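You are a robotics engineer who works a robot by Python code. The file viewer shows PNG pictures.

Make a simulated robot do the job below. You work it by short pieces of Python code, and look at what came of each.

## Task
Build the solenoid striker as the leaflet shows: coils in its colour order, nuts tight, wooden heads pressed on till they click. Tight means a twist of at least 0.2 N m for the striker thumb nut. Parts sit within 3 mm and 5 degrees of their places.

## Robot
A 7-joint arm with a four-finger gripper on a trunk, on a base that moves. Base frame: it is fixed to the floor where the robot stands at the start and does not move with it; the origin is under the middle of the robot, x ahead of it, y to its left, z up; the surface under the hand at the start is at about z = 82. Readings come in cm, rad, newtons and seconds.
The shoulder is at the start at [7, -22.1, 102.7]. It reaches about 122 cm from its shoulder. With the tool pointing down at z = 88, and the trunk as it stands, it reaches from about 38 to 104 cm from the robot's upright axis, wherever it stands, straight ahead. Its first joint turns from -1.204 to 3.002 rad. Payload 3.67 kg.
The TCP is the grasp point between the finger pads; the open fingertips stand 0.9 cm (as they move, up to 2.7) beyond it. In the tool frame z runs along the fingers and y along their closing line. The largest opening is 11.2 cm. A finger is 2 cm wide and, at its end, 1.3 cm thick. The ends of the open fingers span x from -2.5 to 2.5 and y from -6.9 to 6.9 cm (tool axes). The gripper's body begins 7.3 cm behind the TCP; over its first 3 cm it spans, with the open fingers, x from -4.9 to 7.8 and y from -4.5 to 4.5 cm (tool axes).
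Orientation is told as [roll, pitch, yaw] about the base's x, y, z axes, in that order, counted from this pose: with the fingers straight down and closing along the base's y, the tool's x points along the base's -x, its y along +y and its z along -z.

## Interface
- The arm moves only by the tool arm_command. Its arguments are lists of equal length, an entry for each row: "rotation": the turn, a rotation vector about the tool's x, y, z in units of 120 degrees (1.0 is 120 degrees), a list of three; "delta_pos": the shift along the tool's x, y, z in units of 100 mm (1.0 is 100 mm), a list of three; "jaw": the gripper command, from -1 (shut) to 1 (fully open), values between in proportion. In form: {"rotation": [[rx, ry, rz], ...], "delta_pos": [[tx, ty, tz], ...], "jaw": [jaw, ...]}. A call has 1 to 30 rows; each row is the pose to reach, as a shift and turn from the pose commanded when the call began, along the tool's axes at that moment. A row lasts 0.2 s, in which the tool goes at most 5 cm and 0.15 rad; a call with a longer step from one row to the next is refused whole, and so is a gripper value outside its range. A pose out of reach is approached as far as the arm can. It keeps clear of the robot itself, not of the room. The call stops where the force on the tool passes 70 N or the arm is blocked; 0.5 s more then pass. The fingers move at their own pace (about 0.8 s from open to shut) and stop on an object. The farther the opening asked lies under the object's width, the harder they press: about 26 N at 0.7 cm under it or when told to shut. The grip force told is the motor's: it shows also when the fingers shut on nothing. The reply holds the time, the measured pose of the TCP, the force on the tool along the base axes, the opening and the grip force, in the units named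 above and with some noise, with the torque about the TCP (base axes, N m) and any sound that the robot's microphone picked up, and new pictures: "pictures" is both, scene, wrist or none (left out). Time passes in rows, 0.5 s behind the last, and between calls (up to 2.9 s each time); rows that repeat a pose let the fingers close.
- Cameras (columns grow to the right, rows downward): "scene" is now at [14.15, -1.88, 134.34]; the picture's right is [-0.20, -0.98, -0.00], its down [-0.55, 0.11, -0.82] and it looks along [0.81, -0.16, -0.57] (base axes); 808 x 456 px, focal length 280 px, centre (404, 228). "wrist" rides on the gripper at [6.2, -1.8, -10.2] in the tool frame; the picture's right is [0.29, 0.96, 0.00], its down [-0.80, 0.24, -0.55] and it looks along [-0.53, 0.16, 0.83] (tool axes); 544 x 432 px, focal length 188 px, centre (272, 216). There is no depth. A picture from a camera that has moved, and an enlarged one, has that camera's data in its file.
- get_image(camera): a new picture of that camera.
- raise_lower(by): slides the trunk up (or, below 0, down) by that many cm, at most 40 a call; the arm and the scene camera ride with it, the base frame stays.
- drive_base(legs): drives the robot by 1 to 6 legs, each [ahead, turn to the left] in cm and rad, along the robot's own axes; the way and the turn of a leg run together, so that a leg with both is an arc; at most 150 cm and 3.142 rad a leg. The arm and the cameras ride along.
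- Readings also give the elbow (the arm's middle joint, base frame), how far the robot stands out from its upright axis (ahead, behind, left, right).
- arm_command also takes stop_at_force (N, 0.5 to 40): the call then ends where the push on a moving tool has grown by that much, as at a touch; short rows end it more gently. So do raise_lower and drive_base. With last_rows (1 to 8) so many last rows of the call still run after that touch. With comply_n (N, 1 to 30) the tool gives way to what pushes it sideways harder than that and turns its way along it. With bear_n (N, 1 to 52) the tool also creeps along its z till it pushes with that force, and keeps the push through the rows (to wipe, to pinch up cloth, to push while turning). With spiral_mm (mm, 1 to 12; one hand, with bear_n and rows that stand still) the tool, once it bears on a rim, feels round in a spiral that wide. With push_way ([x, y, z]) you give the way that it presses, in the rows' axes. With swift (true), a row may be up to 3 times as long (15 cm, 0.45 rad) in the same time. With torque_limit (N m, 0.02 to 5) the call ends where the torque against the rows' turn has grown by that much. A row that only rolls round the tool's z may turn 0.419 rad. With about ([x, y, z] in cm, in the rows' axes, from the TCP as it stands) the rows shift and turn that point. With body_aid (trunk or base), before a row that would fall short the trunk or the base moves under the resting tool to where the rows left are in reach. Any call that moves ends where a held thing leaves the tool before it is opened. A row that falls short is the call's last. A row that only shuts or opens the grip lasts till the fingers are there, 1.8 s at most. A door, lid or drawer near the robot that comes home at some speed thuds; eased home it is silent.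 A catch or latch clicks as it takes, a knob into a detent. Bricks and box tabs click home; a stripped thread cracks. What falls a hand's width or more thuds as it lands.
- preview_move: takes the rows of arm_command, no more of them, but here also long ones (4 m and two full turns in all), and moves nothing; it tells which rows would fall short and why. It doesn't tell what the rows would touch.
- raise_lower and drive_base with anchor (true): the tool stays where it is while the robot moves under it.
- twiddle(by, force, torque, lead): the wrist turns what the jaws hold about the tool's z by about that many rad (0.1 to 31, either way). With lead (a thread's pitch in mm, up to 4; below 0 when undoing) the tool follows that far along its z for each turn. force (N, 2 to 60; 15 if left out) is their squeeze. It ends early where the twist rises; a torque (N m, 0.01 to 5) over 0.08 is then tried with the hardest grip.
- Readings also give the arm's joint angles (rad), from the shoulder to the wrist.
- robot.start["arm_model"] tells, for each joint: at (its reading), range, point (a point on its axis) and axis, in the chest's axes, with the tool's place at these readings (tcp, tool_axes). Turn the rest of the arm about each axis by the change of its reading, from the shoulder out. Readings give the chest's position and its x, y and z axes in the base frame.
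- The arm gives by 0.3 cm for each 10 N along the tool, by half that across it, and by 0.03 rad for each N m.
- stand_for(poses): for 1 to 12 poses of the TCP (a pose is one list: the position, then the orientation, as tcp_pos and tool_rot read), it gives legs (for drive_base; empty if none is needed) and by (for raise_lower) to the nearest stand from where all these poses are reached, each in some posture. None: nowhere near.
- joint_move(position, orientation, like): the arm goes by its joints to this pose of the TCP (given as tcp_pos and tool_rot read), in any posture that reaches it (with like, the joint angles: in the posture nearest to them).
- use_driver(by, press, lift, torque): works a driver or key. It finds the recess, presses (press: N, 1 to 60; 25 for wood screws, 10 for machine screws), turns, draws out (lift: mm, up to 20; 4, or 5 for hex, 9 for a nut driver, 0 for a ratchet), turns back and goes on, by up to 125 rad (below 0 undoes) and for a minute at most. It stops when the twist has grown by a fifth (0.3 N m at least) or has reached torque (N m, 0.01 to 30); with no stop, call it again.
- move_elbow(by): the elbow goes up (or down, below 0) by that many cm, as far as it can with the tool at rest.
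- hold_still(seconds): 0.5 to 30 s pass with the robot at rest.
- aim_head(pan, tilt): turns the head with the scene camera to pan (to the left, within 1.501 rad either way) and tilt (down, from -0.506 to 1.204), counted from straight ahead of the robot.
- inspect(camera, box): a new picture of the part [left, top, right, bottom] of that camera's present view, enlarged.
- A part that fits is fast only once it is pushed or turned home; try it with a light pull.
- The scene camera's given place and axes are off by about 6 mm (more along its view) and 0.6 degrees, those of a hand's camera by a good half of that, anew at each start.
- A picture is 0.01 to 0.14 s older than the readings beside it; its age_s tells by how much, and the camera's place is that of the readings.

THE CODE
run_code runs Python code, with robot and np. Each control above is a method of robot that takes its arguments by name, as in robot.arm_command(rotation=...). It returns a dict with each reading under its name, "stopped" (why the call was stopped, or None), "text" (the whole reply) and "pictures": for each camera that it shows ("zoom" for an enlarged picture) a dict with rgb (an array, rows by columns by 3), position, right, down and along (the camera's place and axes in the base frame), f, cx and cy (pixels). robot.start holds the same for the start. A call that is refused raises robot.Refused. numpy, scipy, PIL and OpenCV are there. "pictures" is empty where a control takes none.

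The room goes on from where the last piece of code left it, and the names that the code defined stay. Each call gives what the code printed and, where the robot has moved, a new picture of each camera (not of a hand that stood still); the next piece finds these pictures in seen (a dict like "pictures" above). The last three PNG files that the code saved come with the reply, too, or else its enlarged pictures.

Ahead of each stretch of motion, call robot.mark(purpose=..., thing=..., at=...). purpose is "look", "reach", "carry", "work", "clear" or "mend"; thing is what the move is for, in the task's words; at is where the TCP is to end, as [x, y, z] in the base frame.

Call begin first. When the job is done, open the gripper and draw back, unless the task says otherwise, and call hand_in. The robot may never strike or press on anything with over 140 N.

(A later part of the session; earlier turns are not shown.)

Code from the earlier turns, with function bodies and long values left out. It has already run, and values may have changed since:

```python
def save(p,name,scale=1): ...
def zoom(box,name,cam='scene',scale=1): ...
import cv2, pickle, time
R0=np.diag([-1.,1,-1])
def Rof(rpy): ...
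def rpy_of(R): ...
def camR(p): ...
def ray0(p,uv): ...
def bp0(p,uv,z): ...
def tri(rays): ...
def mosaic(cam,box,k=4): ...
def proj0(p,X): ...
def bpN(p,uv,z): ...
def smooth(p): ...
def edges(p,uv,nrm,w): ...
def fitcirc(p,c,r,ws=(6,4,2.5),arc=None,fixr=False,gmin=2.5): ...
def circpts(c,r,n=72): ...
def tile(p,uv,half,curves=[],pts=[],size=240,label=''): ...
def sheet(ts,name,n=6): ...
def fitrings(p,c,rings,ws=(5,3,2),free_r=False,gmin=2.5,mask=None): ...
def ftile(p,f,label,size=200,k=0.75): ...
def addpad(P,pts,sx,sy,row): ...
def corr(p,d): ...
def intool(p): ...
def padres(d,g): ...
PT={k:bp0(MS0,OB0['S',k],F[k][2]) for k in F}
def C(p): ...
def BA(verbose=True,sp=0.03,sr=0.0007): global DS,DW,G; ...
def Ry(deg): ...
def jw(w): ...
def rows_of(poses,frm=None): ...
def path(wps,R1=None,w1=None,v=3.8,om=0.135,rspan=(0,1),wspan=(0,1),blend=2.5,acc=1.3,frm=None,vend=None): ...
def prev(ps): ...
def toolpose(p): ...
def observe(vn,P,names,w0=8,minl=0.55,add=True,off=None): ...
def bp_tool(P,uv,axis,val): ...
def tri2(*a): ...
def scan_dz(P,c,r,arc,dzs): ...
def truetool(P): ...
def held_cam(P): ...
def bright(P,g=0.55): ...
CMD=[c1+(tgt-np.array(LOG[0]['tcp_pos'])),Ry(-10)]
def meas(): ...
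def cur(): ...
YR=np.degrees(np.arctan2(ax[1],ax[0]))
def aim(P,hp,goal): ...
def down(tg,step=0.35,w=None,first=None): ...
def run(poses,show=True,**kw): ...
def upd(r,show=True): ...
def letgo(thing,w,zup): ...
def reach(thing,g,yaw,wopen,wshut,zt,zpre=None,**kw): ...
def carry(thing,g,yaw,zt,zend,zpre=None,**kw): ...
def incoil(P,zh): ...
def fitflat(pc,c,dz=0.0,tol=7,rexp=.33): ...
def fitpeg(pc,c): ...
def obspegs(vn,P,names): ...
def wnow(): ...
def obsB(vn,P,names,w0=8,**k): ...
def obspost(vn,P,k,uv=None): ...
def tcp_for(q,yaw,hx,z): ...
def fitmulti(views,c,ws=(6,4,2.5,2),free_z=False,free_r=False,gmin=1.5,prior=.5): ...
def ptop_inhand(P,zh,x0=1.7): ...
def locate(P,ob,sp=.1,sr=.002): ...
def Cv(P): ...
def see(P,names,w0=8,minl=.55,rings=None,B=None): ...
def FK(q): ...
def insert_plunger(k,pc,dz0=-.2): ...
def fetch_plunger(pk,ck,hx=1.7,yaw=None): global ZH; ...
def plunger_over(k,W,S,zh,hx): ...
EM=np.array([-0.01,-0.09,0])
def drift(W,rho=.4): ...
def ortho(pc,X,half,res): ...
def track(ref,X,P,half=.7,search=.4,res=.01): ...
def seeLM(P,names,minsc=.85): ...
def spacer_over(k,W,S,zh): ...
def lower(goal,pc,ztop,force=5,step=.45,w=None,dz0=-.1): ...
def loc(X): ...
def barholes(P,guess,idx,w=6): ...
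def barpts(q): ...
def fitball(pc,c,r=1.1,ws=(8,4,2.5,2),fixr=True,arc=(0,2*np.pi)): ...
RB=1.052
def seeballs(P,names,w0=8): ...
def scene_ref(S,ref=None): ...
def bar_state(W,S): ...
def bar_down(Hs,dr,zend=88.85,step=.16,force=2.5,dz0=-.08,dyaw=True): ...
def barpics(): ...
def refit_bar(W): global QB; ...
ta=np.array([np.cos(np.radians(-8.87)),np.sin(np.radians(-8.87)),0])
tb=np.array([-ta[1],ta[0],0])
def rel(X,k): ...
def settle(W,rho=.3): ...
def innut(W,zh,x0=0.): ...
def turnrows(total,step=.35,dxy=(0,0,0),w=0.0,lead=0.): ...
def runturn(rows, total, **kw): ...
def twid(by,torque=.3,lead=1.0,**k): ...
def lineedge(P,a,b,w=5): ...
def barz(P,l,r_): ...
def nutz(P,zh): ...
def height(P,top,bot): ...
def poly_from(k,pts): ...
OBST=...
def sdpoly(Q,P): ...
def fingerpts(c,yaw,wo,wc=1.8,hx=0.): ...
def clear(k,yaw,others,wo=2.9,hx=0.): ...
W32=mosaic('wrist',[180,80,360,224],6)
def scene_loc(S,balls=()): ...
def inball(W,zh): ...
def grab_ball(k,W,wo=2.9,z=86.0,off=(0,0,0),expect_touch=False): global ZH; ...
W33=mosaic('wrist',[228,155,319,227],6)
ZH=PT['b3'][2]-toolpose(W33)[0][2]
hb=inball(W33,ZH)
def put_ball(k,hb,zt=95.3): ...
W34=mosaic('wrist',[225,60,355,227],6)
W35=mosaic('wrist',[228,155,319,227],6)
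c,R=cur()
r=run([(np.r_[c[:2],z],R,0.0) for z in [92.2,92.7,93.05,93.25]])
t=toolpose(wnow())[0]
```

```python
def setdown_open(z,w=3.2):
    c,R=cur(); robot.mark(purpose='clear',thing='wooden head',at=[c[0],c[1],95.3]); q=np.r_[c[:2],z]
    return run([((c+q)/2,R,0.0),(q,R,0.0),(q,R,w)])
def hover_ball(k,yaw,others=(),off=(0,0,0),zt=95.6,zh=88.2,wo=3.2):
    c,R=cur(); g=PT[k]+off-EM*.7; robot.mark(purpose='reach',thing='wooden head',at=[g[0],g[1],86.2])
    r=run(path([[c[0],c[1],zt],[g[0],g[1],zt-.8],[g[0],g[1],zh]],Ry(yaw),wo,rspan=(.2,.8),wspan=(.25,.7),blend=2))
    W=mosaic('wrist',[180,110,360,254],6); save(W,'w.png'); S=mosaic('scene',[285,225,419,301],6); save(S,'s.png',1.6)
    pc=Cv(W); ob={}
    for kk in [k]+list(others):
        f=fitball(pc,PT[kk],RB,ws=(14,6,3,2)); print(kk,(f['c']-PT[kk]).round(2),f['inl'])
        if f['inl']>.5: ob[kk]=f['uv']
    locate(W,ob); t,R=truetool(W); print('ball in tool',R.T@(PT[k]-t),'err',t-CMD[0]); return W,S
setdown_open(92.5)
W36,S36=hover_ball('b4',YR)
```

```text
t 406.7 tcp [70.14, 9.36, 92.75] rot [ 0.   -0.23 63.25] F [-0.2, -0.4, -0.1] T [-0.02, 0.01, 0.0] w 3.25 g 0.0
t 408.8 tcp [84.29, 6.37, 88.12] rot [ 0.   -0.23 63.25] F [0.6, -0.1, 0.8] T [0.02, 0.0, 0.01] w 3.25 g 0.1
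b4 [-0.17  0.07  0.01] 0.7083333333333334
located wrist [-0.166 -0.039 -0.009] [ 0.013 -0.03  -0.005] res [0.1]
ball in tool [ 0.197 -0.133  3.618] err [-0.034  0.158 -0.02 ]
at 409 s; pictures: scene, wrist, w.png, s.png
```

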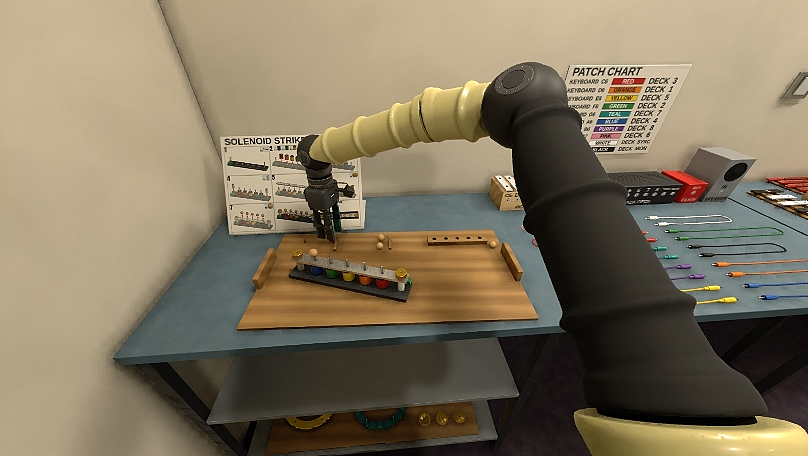

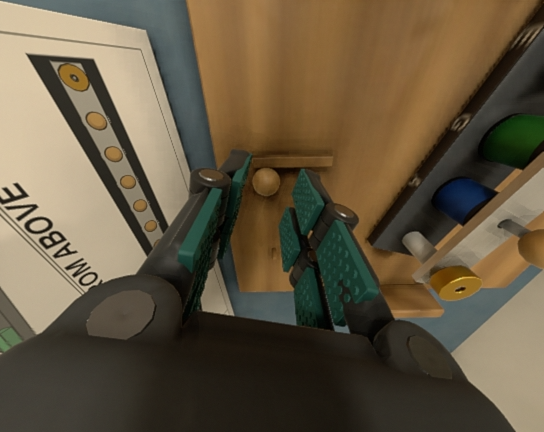

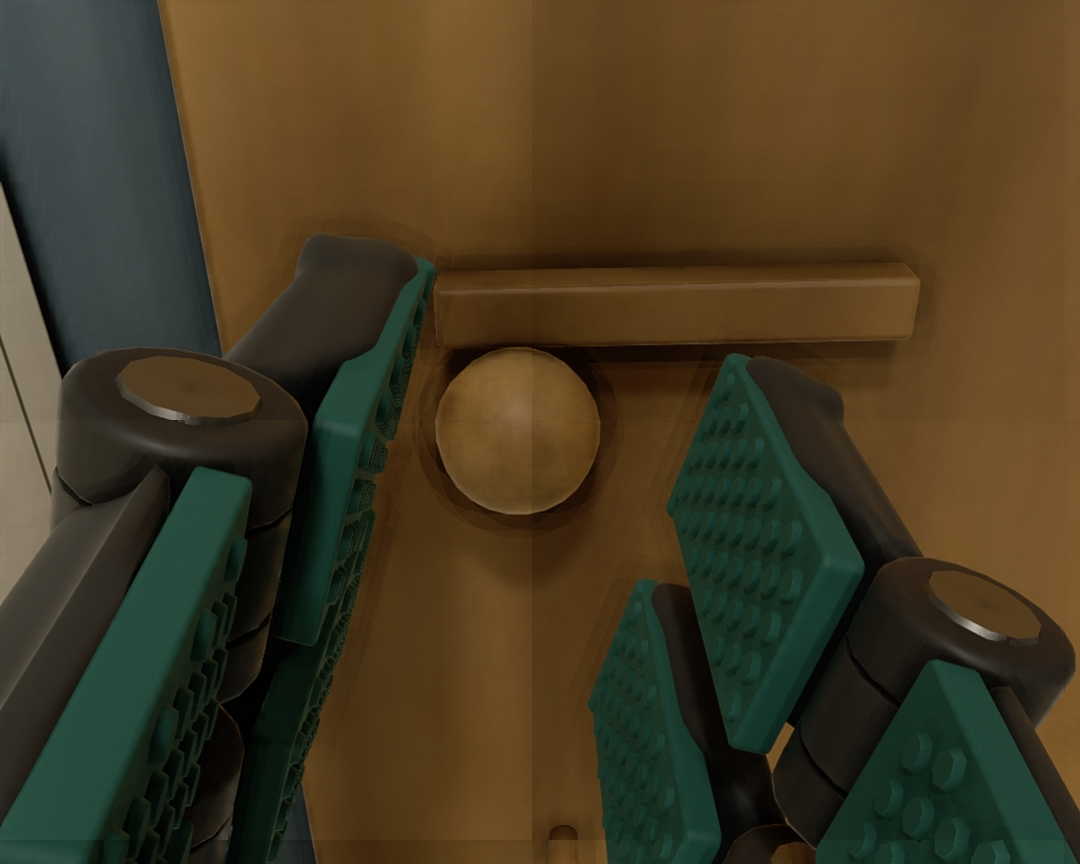

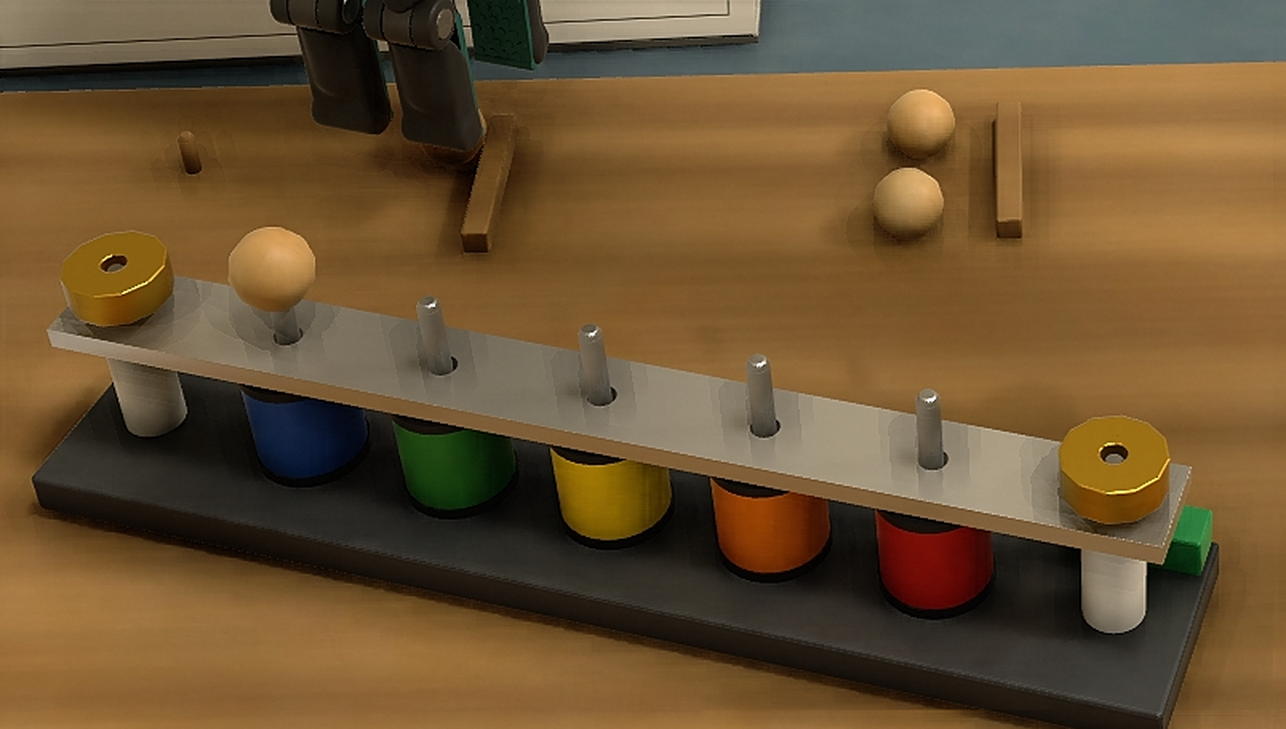

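```python
def tips(S,names):
    for k in names:
        f=fitmulti([(Cv(S),[(.2,-.03,(0,1.3)),('side',.29,-1.0,-.45)])],PT[k],ws=(3,2,1.5)); X=f['c']-[.012,0,0]; print(k,(X-PT[k])[:2],f['inl'],end=' ')
        if f['inl'][0]>.85: PT[k]=X
    print()
scene_loc(S36,['b1','b2']); tips(S36,['t1','t2','t3','t4'])
def touch_down(k,W,wo=2.9,off=(0,0,0),zend=85.9):
    e=settle(W); tg=np.r_[PT[k][:2],zend]+off-np.r_[e[:2],0]; c,R=cur()
    zz=[z for z in [87.7,87.25,86.9,86.65,86.45,86.3,86.15,86.0,85.9,85.8] if z>=zend-1e-6]
    r=run([(np.r_[tg[:2],z],R,wo) for z in zz],stop_at_force=3)
    W=mosaic('wrist',[228,150,319,222],6); save(W,'w.png',1.3); t=toolpose(W)[0]; print(t); return r,W,PT[k][2]-t[2]
r,W37,ZH=touch_down('b4',W36,off=.05*tb); hb=inball(W37,ZH)
```

```text
fA [-0.01  0.04] 0.92   fB [-0.01  0.03] 0.94   fC [0.   0.03] 0.95   b1 [0.02 0.04 0.02] 0.89   b2 [-0.    0.04 -0.01] 0.9
located scene [ 0.02  -0.002  0.009] [0.001 0.01  0.002] res [0.1 0.1 0.1 0.5 0.1]
t1 [0.008 0.003] [1.] t2 [0.007 0.006] [1.] t3 [-0.011  0.003] [0.98] t4 [-0.028  0.001] [1.] 
t 410.9 tcp [84.44, 6.04, 86.53] rot [ 0.11 -0.11 63.25] F [0.5, 0.0, 1.1] T [0.03, 0.0, -0.02] w 2.91 g 0.1
    ["stopped in row 8: the force on the tool changed by as much as was asked; the commanded pose now lies on the row's line, as far along as the tool got"]
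   cmd now [84.323  6.096 86.53 ]
[84.384  6.128 86.309]
ball in hand [-0.141  0.008 -1.748] 1.0
at 411 s; pictures: scene, wrist, w.png, fit.png
```

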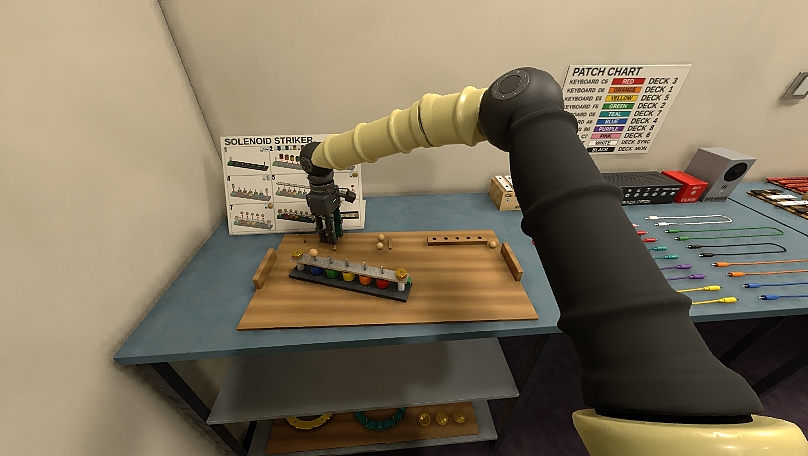

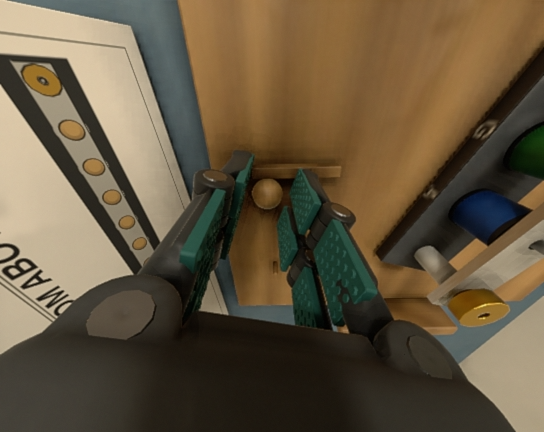

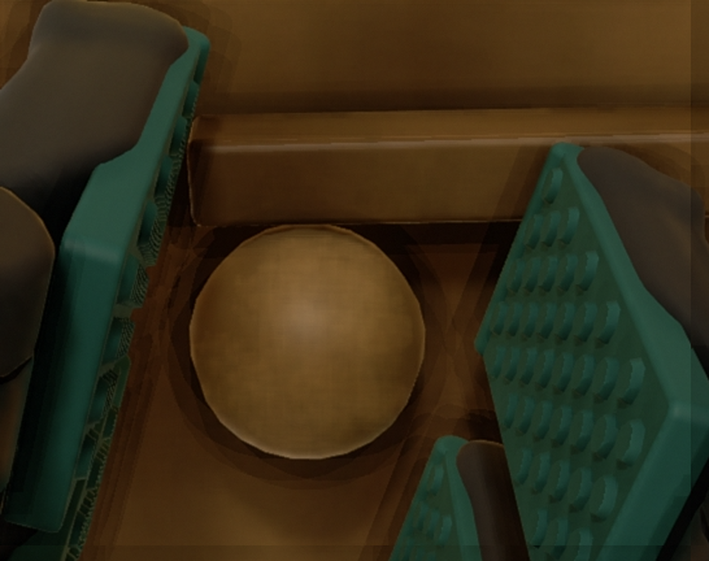

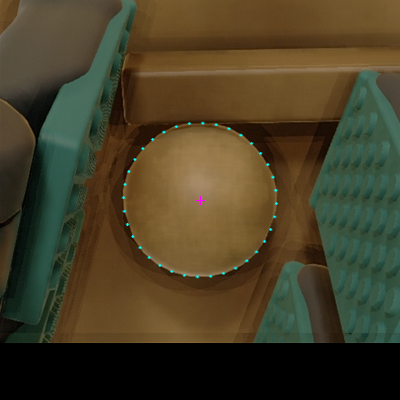

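```python
def ball3d(W):
    hc=held_cam(bright(W,.7)); g=fitball(hc,np.array([0,0,-1.6]),RB,ws=(14,6,3,2)); g=fitball(hc,g['c'],RB,ws=(4,3,2),fixr=False); o=hc['position']; X=o+(g['c']-o)*RB/g['r']; return X,round(g['inl'],2)
for n,P in [('W33',W33),('W34',W34),('W35',W35),('W37',W37),('W36',W36),('W32',W32)]:
    try: print(n,ball3d(P) if n not in('W36','W32') else '',PT['b4'][2]-toolpose(P)[0][2])
    except Exception as e: print(n,e)
hc=held_cam(W37)
for z in (-1.95,-2.05,-2.15): 
    A=bpN(hc,np.array([(195,147),(545,140),(195,223),(520,217)])/1.3,z); print(z,A[:,:2].round(2).tolist())
```

```text
W33 (array([-0.074, -0.024, -1.324]), 0.78) -1.5030891715477281
W34 (array([ 0.062,  0.034, -1.62 ]), 0.81) -8.605923149569534
W35 (array([ 0.045,  0.029, -1.556]), 0.79) -7.854149392702951
W37 (array([-0.132,  0.01 , -1.77 ]), 0.96) -1.7475281998719225
W36  -3.634527343108843
W32  -3.870549004652432
-1.95 [[-1.53, -1.39], [-2.44, 1.42], [-0.87, -1.23], [-1.74, 1.46]]
-2.05 [[-1.5, -1.38], [-2.41, 1.44], [-0.83, -1.22], [-1.7, 1.48]]
-2.15 [[-1.46, -1.38], [-2.38, 1.46], [-0.79, -1.22], [-1.67, 1.5]]
at 411 s; pictures: none, as the robot has not moved
```

```python
c,R=cur(); r=run([(c,R,0.0)]); assert 1.6<r['width']<1.9
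W38=mosaic('wrist',[228,150,319,222],6); save(W38,'w.png',1.3); ZH=-1.76; hb=inball(W38,ZH); assert np.linalg.norm(hb[:2])<.15
r=put_ball('t4',hb,zt=95.6)
W39=mosaic('wrist',[228,150,319,222],6); hb2=inball(W39,ZH); zoom([295,230,375,285],'s.png');
```

```text
t 411.6 tcp [84.37, 6.2, 86.45] rot [ 0.11 -0.11 63.25] F [0.0, 0.0, -0.5] T [-0.01, -0.04, 0.04] w 1.83 g 25.2
    ['mean force: [-0.04, -0.1, 0.24]']
ball in hand [-0.001  0.001 -1.76 ] 0.82
t 413.9 tcp [68.2, 5.8, 94.01] rot [ 0.11 -0.11 63.25] F [0.1, 0.6, -0.1] T [0.01, 0.03, -0.03] w 1.83 g 25.7
t 415.2 tcp [68.18, 5.69, 94.01] rot [ 0.11 -0.11 63.25] F [0.0, -0.1, 1.9] T [0.0, 0.03, 0.0] w 1.83 g 25.7
    ["stopped in row 4: the force on the tool changed by as much as was asked; the commanded pose now lies on the row's line, as far along as the tool got"]
   cmd now [68.077  5.598 94.01 ]
[68.028  5.715 94.024] err [-0.049  0.117  0.014] ball centre z 92.2637807677988 tip depth -0.12378076779880587
ball in hand [-0.006  0.002 -1.76 ] 0.82
at 415 s; pictures: scene, wrist, w.png, fit.png, s.png
```

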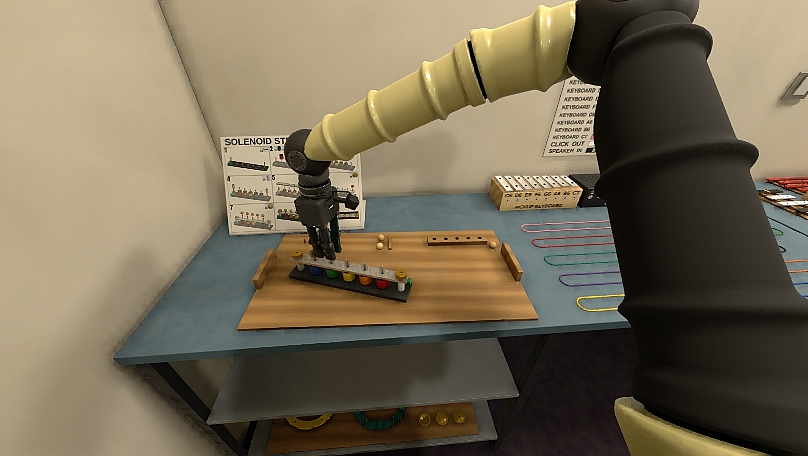

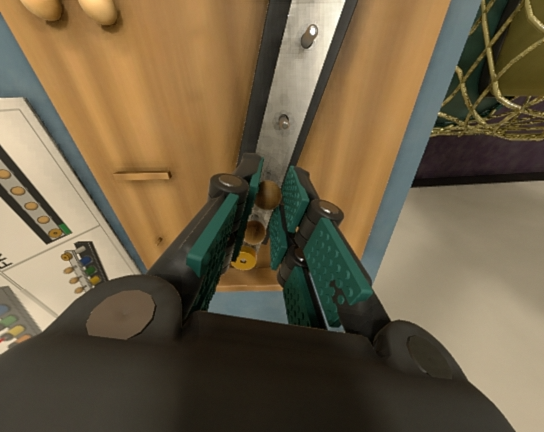

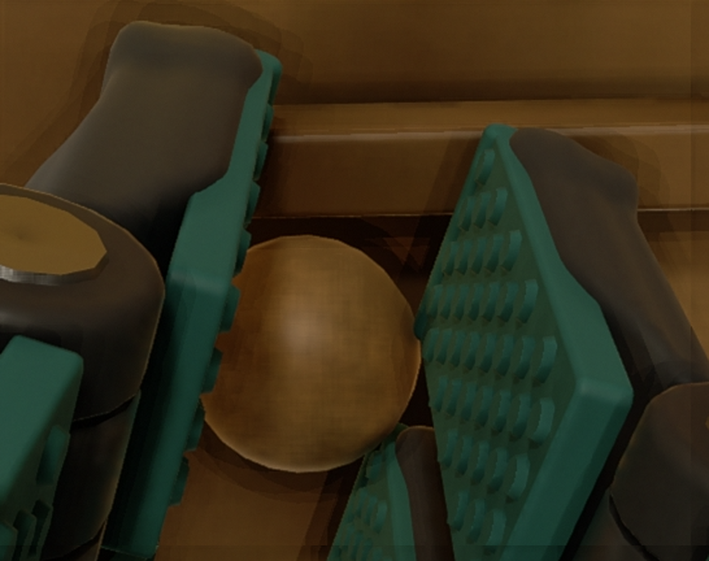

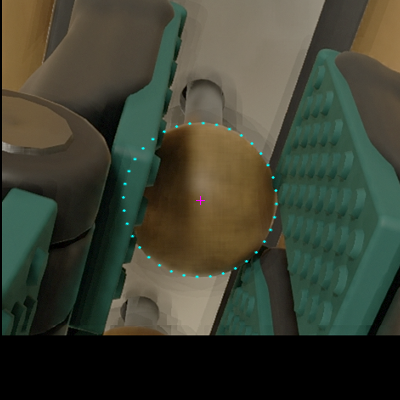

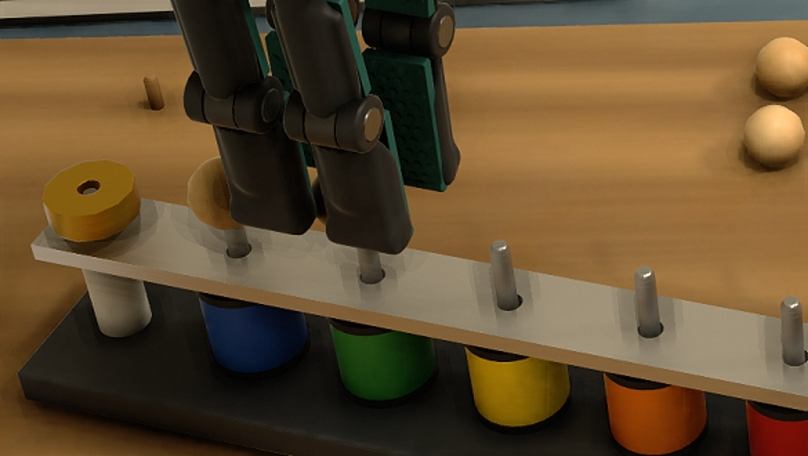

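```python
print({k:np.round(v,2) for k,v in PT.items()})
print(cur())
```

```text
{'green': array([ 54.97, -32.47,  86.95]), 'orange': array([ 69.02, -35.51,  86.95]), 'blue': array([ 75.67, -14.62,  86.95]), 'yellow': array([ 80.34, -16.9 ,  86.95]), 'red': array([78.84,  1.06, 86.95]), 'peg1': array([62.29, -6.32, 85.73]), 'peg2': array([64.26, -2.4 , 85.73]), 'peg3': array([66.23,  1.52, 85.73]), 'peg4': array([68.2 ,  5.44, 85.73]), 'peg5': array([70.17,  9.36, 85.73]), 'h1': array([58.71, 22.39, 84.25]), 'h2': array([63.35, 21.66, 84.25]), 'h3': array([67.68, 20.98, 84.25]), 'h4': array([72.03, 20.3 , 84.25]), 'h5': array([76.37, 19.62, 84.25]), 'h6': array([80.72, 18.95, 84.25]), 'h7': array([85.34, 18.23, 84.25]), 'nut1': array([84.88,  1.63, 85.01]), 'nut2': array([ 80.75, -28.  ,  85.01]), 'sp1': array([79.63, 14.89, 87.06]), 'sp2': array([85.06, 14.03, 87.06]), 'postA': array([ 60.18, -10.51,  90.24]), 'postB': array([72.29, 13.53, 90.24]), 'c1': array([62.27, -6.36, 88.34]), 'c2': array([64.33, -2.41, 88.34]), 'c3': array([66.19,  1.53, 88.34]), 'c4': array([68.16,  5.48, 88.34]), 'c5': array([70.18,  9.31, 88.34]), 'p1': array([ 77.65, -23.9 ,  89.17]), 'p2': array([ 77.12, -27.24,  89.17]), 'p3': array([ 76.59, -30.59,  89.17]), 'p4': array([ 76.08, -33.93,  89.17]), 'p5': array([ 75.54, -37.3 ,  89.17]), 'bcA': array([ 56.76, -10.94,  85.1 ]), 'tcA': array([ 60.88, -12.83,  86.42]), 'tcB': array([62.4 , -9.73, 86.42]), 't5': array([70.03,  9.4 , 91.24]), 't4': array([68.07,  5.53, 91.24]), 't3': array([66.22,  1.58, 91.24]), 't2': array([64.31, -2.41, 91.24]), 't1': array([62.26, -6.32, 91.24]), 'b1': array([77.93, -7.52, 84.56]), 'b2': array([81.82, -8.42, 84.56]), 'b3': array([82.24,  9.57, 84.56]), 'b4': array([84.3 ,  6.03, 84.56]), 'b5': array([ 72.03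, -39.9 ,  84.56]), 'tc1': array([ 60.87, -12.82,  86.38]), 'tc2': array([62.37, -9.77, 86.38]), 'tc3': array([ 61.88, -13.32,  86.38]), 'sA': array([ 56.7 , -10.94,  85.05]), 'sB': array([70.46, 16.5 , 85.05]), 'sC': array([ 59.55, -10.34,  85.05]), 'fA': array([79.31,  5.32, 84.3 ]), 'fB': array([ 76.86, -10.42,  84.3 ]), 'fC': array([ 82.67, -11.24,  84.3 ]), 'fD': array([ 75.85, -21.61,  85.2 ])}
(array([68.077,  5.598, 94.01 ]), array([[-0.451, -0.893,  0.   ],
       [-0.893,  0.451,  0.   ],
       [ 0.   ,  0.   , -1.   ]]))
at 415 s; pictures: none, as the robot has not moved
```

```python
W40=mosaic('wrist',[200,120,350,260],6); save(W40,'w.png'); print(toolpose(W40)[0], ZH, hb)
S40=mosaic('scene',[285,225,419,301],6); save(S40,'s.png',1.6)
```

```text
[68.028  5.715 94.024] -1.76 [-0.001  0.001 -1.76 ]
at 415 s; pictures: w.png, s.png
```

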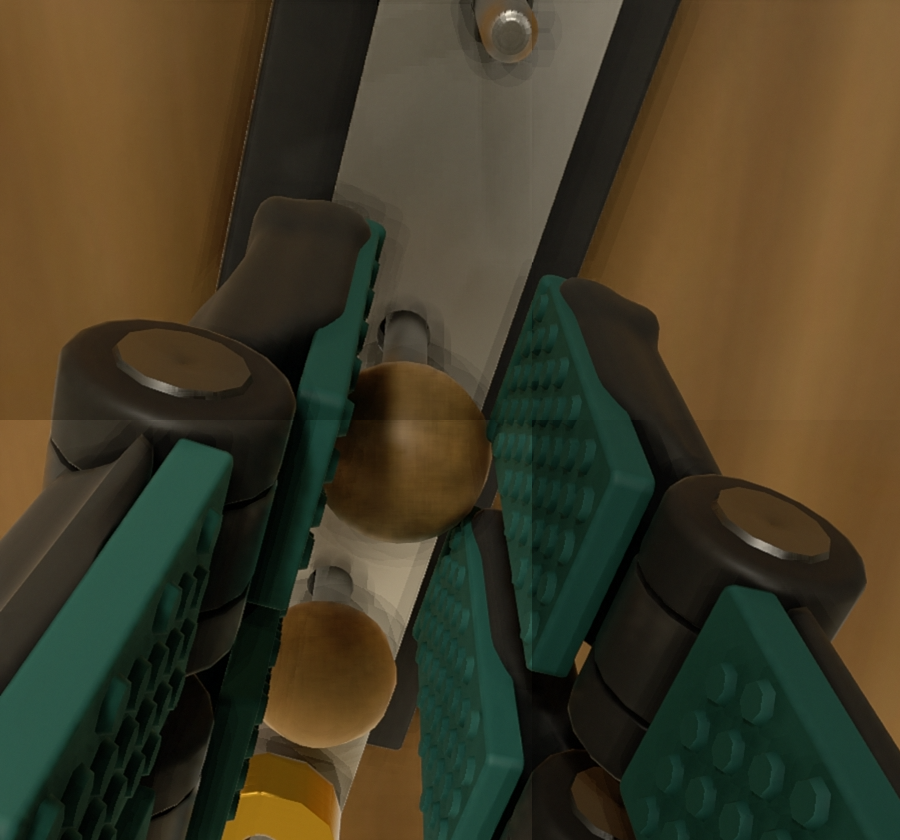

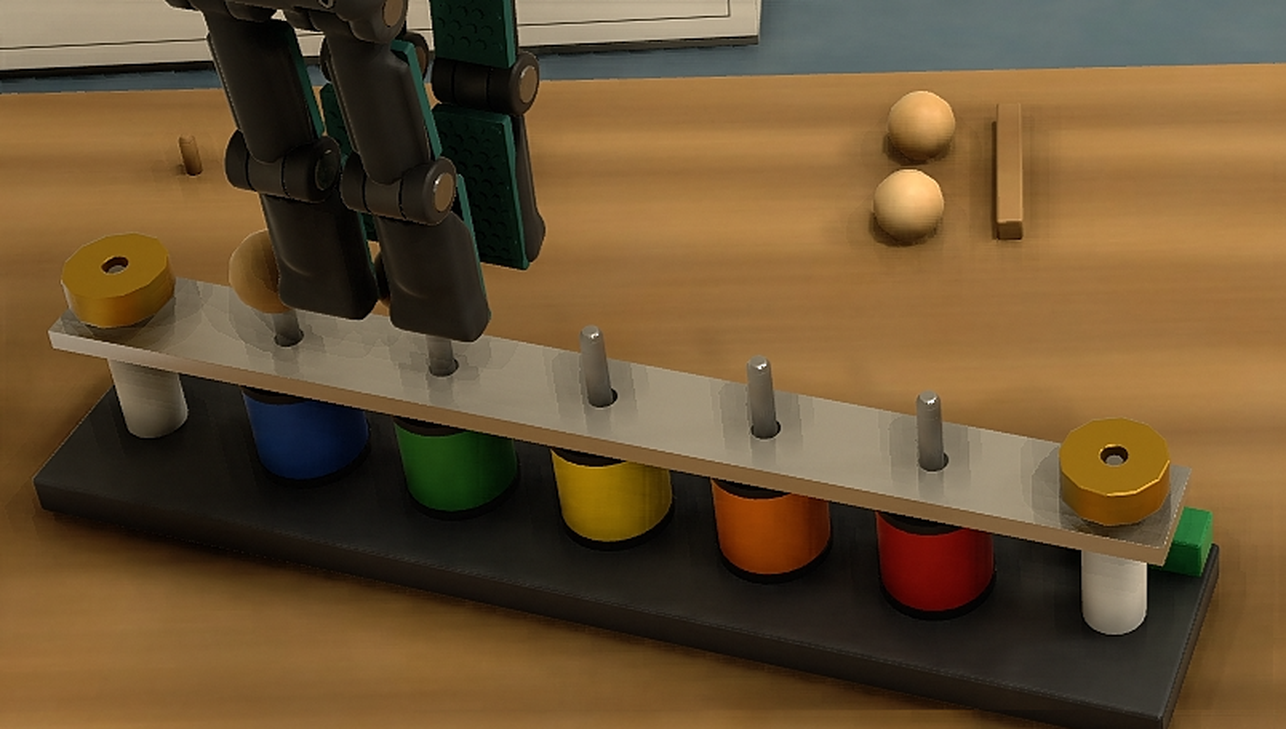

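```python
im=W40['rgb'].copy()
pc=Cv(W40)
def circ(P,c,r,col):
    th=np.linspace(0,2*np.pi,60); X=np.array(c)+r*np.c_[np.cos(th),np.sin(th),0*th]
    uv=proj0(P,X); cv2.polylines(im,[np.round(uv*8).astype(np.int32)],True,col,1,cv2.LINE_AA,3)
for k in ['t3','t4','t5']:
    circ(pc,PT[k],.2,(255,0,0)); circ(pc,np.r_[PT[k][:2],89.3],.36,(0,255,0))
print(truetool(W40)[0])
from PIL import Image
Image.fromarray(im[0:560,280:620]).resize((680,1120),Image.LANCZOS).save('ov.png')
```

```text
[68.028  5.715 94.024]
at 415 s; pictures: ov.png
```

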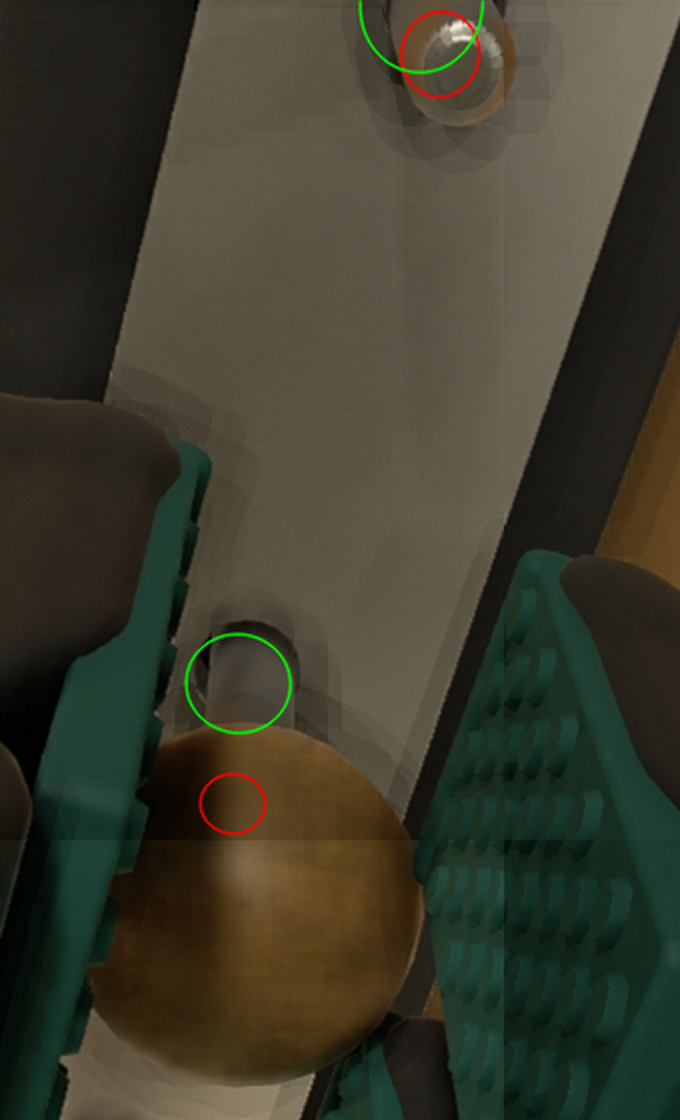

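```python
c,R=cur(); q=c+[-.06,-.165,0]
robot.mark(purpose='mend',thing='wooden head',at=[q[0],q[1],93.4])
r=run([(c+[-.02,-.05,.15],R,0.0),(q+[0,0,.15],R,0.0)]+[(q-[0,0,d],R,0.0) for d in [0.0,.15,.3,.45,.6,.75,.9]],stop_at_force=4)
W41=mosaic('wrist',[228,120,319,222],6); t=toolpose(W41)[0]; print(t,'tip depth',91.25-(t[2]+ZH-.89)); save(W41,'w.png',1.3)
```

```text
t 417.4 tcp [68.12, 5.39, 93.55] rot [ 0.   -0.11 63.25] F [-0.1, -0.4, 0.8] T [0.0, 0.01, 0.0] w 1.83 g 25.5
    ["stopped in row 9: the force on the tool changed by as much as was asked; the commanded pose now lies on the row's line, as far along as the tool got"]
   cmd now [68.017  5.433 93.55 ]
[68.012  5.436 93.443] tip depth 0.4574038749110656
at 417 s; pictures: scene, wrist, w.png
```

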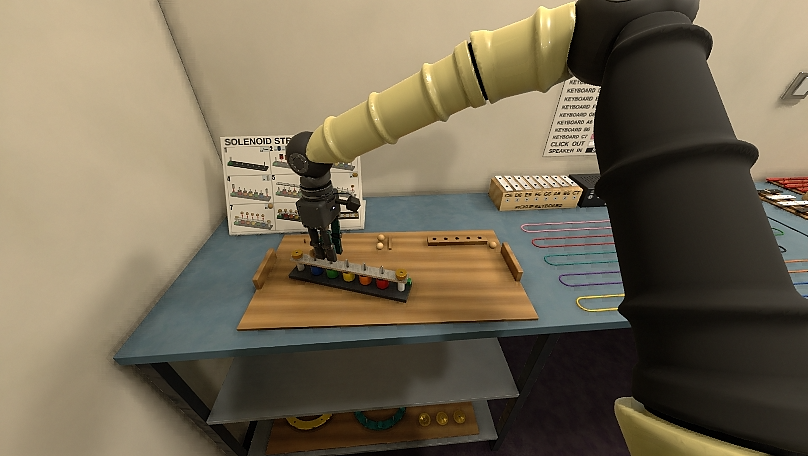

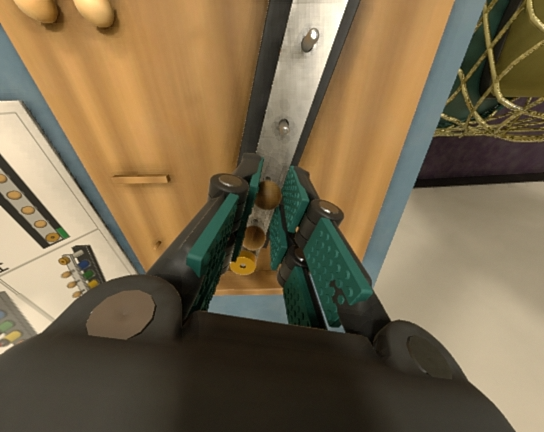

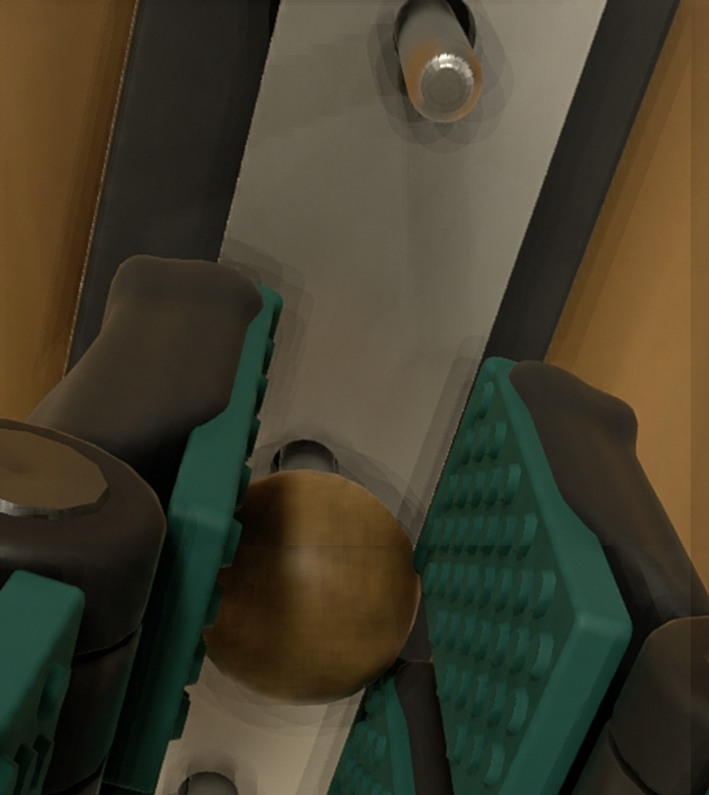

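```python
c,R=cur(); robot.mark(purpose='work',thing='wooden head',at=[c[0],c[1],92.6])
r=run([(c-[0,0,d],R,0.0) for d in np.arange(.15,1.55,.15)],stop_at_force=22); print(r['text'][-600:])
W42=mosaic('wrist',[228,120,319,222],6); t=toolpose(W42)[0]; print(t, ball3d(W42),'ball z',t[2]+ZH); save(W42,'w.png',1.3)
```

```text
t 419.8 tcp [68.09, 5.54, 92.77] rot [ 0.   -0.23 63.37] F [-1.1, -0.6, 17.7] T [-0.01, 0.0, 0.0] w 1.83 g 25.9
    ['heard: snap']
clock: 419.8
tcp_pos: [68.09, 5.54, 92.77]
tool_rot: [0.0, -0.004, 1.106]
ft_force: [-1.1, -0.6, 17.7]
torque: [-0.01, 0.0, 0.0]
width: 1.83
gripper_force: 25.9
joint angles: [2.288, 0.26, 0.909, 1.798, -0.908, -1.082, 0.024]
elbow: [47.18, -32.91, 135.06]
joints allow a turn about the tool's z of: [3.142, -3.142]
trunk travel left (down, up): [-48.1, 35.9]
robot x, y, heading: [0.13, -0.19, -0.003]
stands out: [74.1, 28.0, 30.0, 41.4]
chest position: [-0.08, -0.05, 103.34]
chest axes: [[1.0, 0.0, 0.0009], [0.0, 1.0, 0.0004], [-0.0009, -0.0004, 1.0]]
head pan, tilt: [-0.199, 0.6]
heard: snap
[67.958  5.375 92.855] (array([-0.034, -0.005, -1.702]), 0.89) ball z 91.094935053613
at 420 s; pictures: scene, wrist, w.png
```

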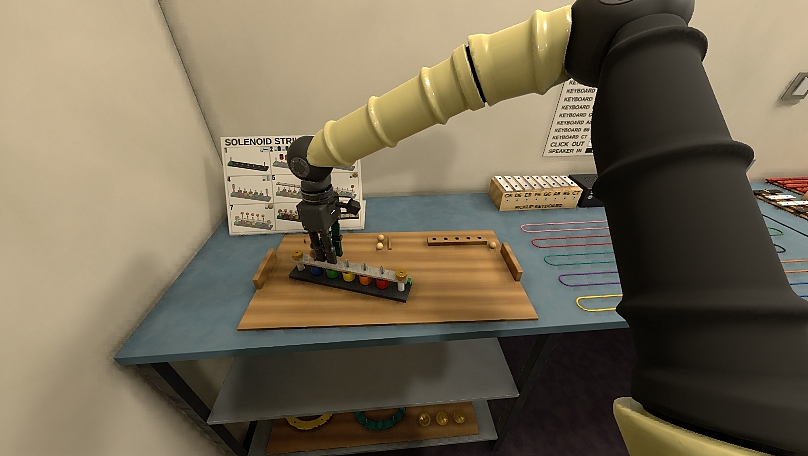

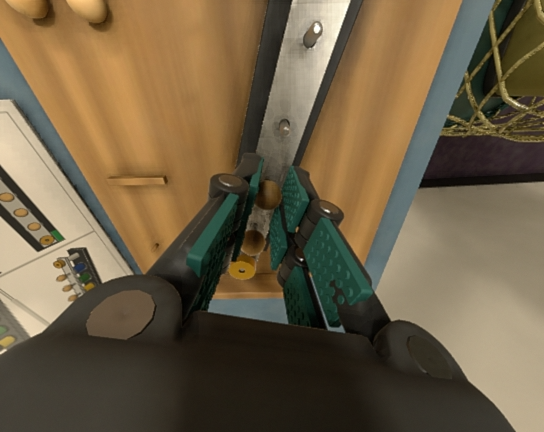

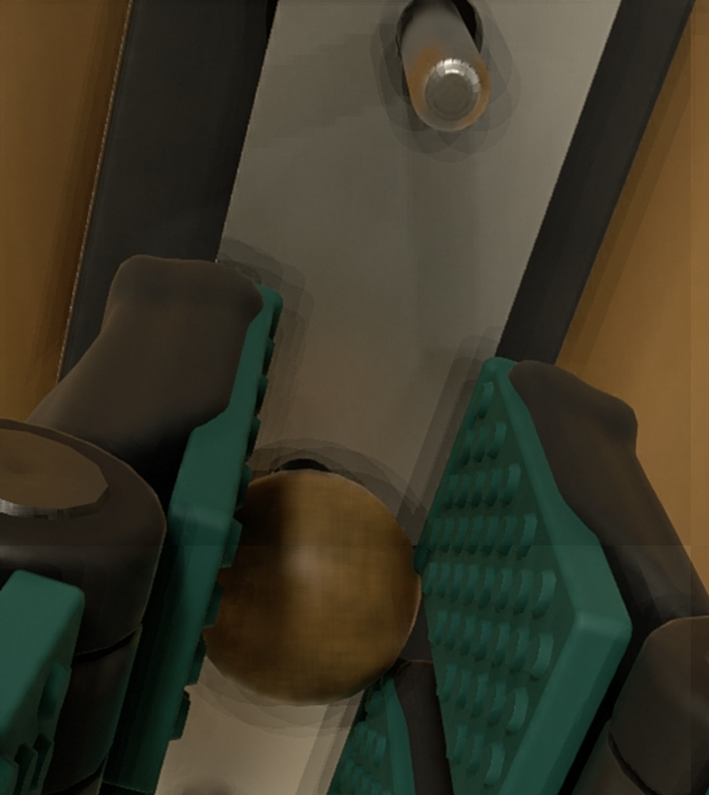

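```python
c,R=cur(); robot.mark(purpose='work',thing='wooden head',at=[c[0],c[1],93.5])
r=run([(np.r_[c[:2],z],R,0.0) for z in [92.5,92.95,93.3,93.52]])
W43=mosaic('wrist',[228,120,319,222],6); t=toolpose(W43)[0]; print(t, ball3d(W43)); save(W43,'w.png',1.3)
```

```text
t 420.8 tcp [68.17, 5.54, 93.37] rot [ 0.34 -0.11 63.37] F [-0.2, 1.2, -7.5] T [0.04, -0.01, 0.03] w 1.8 g 25.4
[68.013  5.441 93.365] (array([-0.038, -0.005, -1.712]), 0.88)
at 421 s; pictures: scene, wrist, w.png
```

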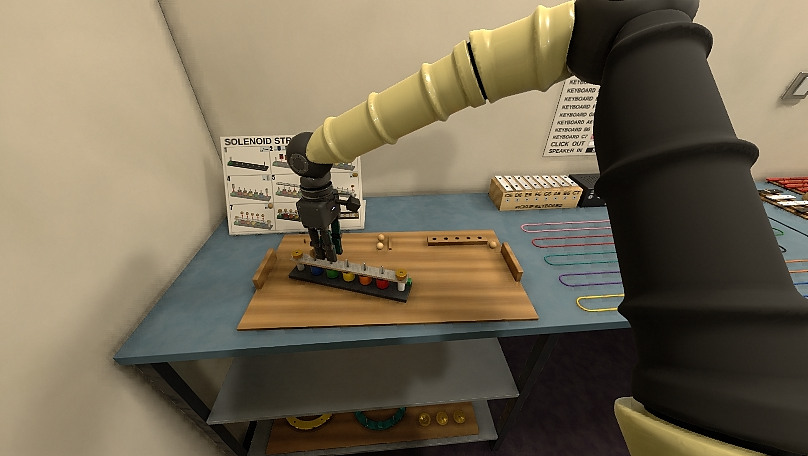

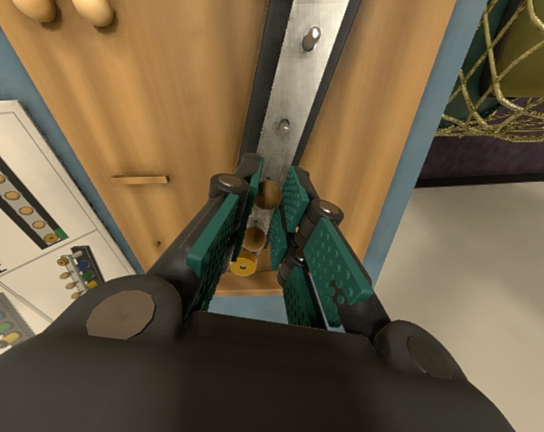

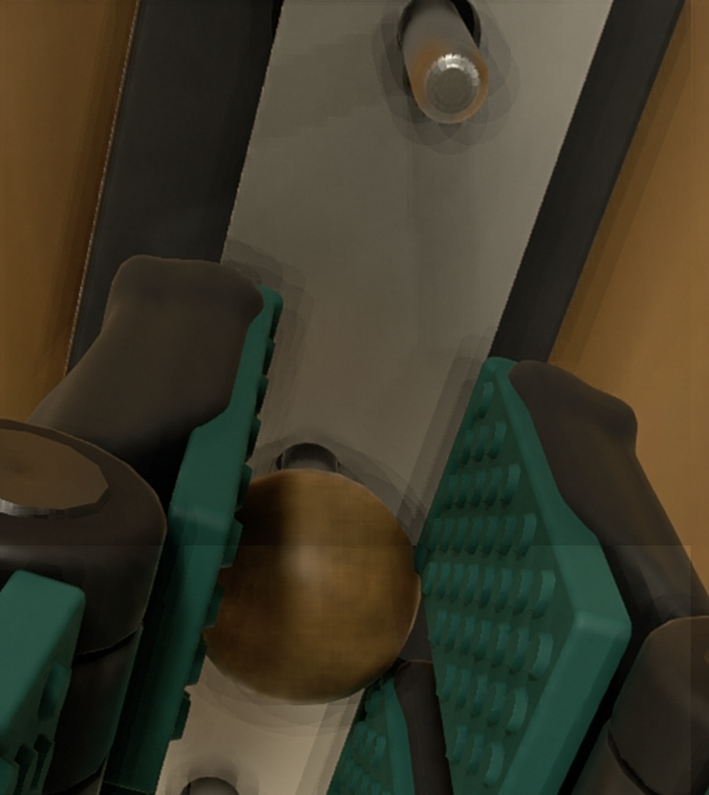

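```python
print({k:np.round(v,2).tolist() for k,v in OBST.items()})
for yaw in range(40,130,5):
    print(yaw,[clear('b1',yaw,['b2'],wo) for wo in (2.6,2.8,3.0)],[clear('b2',yaw,[],wo) for wo in (2.6,2.9)])
print(ta,tb)
```

```text
{'div1': [[79.29, 5.09], [79.39, 5.73], [85.32, 4.81], [85.22, 4.17]], 'div2': [[76.82, -10.74], [76.93, -10.03], [82.86, -10.96], [82.75, -11.67]], 'rack': [[73.54, -38.98], [76.53, -39.59], [79.15, -22.8], [76.13, -22.33]], 'handle': [[69.65, -41.39], [69.48, -42.44], [57.75, -40.61], [57.91, -39.55]]}
40 [(np.float64(-0.46), 'b2'), (np.float64(-0.56), 'b2'), (np.float64(-0.65), 'b2')] [(np.float64(-0.32), 'div2'), (np.float64(-0.36), 'div2')]
45 [(np.float64(-0.35), 'div2'), (np.float64(-0.36), 'b2'), (np.float64(-0.46), 'b2')] [(np.float64(-0.35), 'div2'), (np.float64(-0.35), 'div2')]
50 [(np.float64(-0.31), 'div2'), (np.float64(-0.32), 'div2'), (np.float64(-0.35), 'div2')] [(np.float64(-0.31), 'div2'), (np.float64(-0.31), 'div2')]
55 [(np.float64(-0.33), 'div2'), (np.float64(-0.35), 'div2'), (np.float64(-0.32), 'div2')] [(np.float64(-0.35), 'div2'), (np.float64(-0.33), 'div2')]
60 [(np.float64(-0.33), 'div2'), (np.float64(-0.35), 'div2'), (np.float64(-0.35), 'div2')] [(np.float64(-0.31), 'div2'), (np.float64(-0.31), 'div2')]
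65 [(np.float64(-0.34), 'div2'), (np.float64(-0.36), 'div2'), (np.float64(-0.35), 'div2')] [(np.float64(-0.33), 'div2'), (np.float64(-0.33), 'div2')]
70 [(np.float64(-0.32), 'div2'), (np.float64(-0.34), 'div2'), (np.float64(-0.36), 'div2')] [(np.float64(-0.34), 'div2'), (np.float64(-0.34), 'div2')]
75 [(np.float64(-0.13), 'div2'), (np.float64(-0.14), 'div2'), (np.float64(-0.15), 'div2')] [(np.float64(-0.27), 'div2'), (np.float64(-0.27), 'div2')]
80 [(np.float64(0.08), 'div2'), (np.float64(0.08), 'div2'), (np.float64(0.08), 'div2')] [(np.float64(-0.18), 'div2'), (np.float64(-0.18), 'div2')]
85 [(np.float64(0.15), 'div2'), (np.float64(0.15), 'div2'), (np.float64(0.1), 'b2')] [(np.float64(-0.33), 'div2'), (np.float64(-0.34), 'div2')]
90 [(np.float64(0.02), 'div2'), (np.float64(0.02), 'div2'), (np.float64(0.02), 'div2')] [(np.float64(-0.35), 'div2'), (np.float64(-0.36), 'div2')]
95 [(np.float64(-0.05), 'div2'), (np.float64(-0.03), 'div2'), (np.float64(-0.03), 'b2')] [(np.float64(-0.35), 'div2'), (np.float64(-0.35), 'div2')]
100 [(np.float64(-0.12), 'div2'), (np.float64(-0.12), 'div2'), (np.float64(-0.18), 'b2')] [(np.float64(-0.33), 'div2'), (np.float64(-0.34), 'div2')]
105 [(np.float64(-0.25), 'div2'), (np.float64(-0.24), 'div2'), (np.float64(-0.32), 'b2')] [(np.float64(-0.31), 'div2'), (np.float64(-0.35), 'div2')]
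110 [(np.float64(-0.29), 'b2'), (np.float64(-0.38), 'b2'), (np.float64(-0.48), 'b2')] [(np.float64(-0.33), 'div2'), (np.float64(-0.3), 'div2')]
115 [(np.float64(-0.51), 'b2'), (np.float64(-0.61), 'b2'), (np.float64(-0.7), 'b2')] [(np.float64(-0.35), 'div2'), (np.float64(-0.33), 'div2')]
120 [(np.float64(-0.67), 'b2'), (np.float64(-0.74), 'b2'), (np.float64(-0.8), 'b2')] [(np.float64(-0.35), 'div2'), (np.float64(-0.36), 'div2')]
125 [(np.float64(-0.58), 'b2'), (np.float64(-0.59), 'b2'), (np.float64(-0.57), 'b2')] [(np.float64(-0.34), 'div2'), (np.float64(-0.36), 'div2')]
[ 0.988 -0.154  0.   ] [0.154 0.988 0.   ]
at 421 s; pictures: none, as the robot has not moved
```

```python
r=setdown_open(92.8,w=2.8)
W44,S44=hover_ball('b1',82.,others=['b2'],off=.05*tb,wo=2.8)
scene_loc(S44,['b2']); tips(S44,['t3','t2','t1'])
```

```text
t 421.6 tcp [68.18, 5.41, 92.81] rot [ 0.29 -0.23 63.37] F [-0.8, -0.4, 0.5] T [0.0, -0.02, 0.0] w 2.81 g 0.1
t 424.1 tcp [78.16, -7.3, 87.98] rot [ 0.34 -0.29 82.05] F [-0.6, 0.0, 0.0] T [0.02, 0.01, 0.0] w 2.81 g 0.1
b1 [-0.02 -0.1  -0.04] 0.5694444444444444
b2 [0.   0.03 0.01] 0.4305555555555556
located wrist [-0.029  0.099  0.012] [-0.025 -0.009 -0.002] res [0.1]
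ball in tool [0.078 0.097 3.604] err [ 0.118 -0.078 -0.034]
   fA [-0.02  0.06] 0.95   fB [-0.05  0.05] 0.94   fC [-0.01 -0.16] 0.81   b2 [-0.05  0.04 -0.08] 0.75
located scene [ 0.027 -0.016  0.015] [ 0.008  0.014 -0.005] res [0.2 0.2]
t3 [ 0.018 -0.001] [1.] t2 [-0.019  0.   ] [1.] t1 [-0.013 -0.007] [1.]
at 424 s; pictures: scene, wrist, w.png, s.png
```

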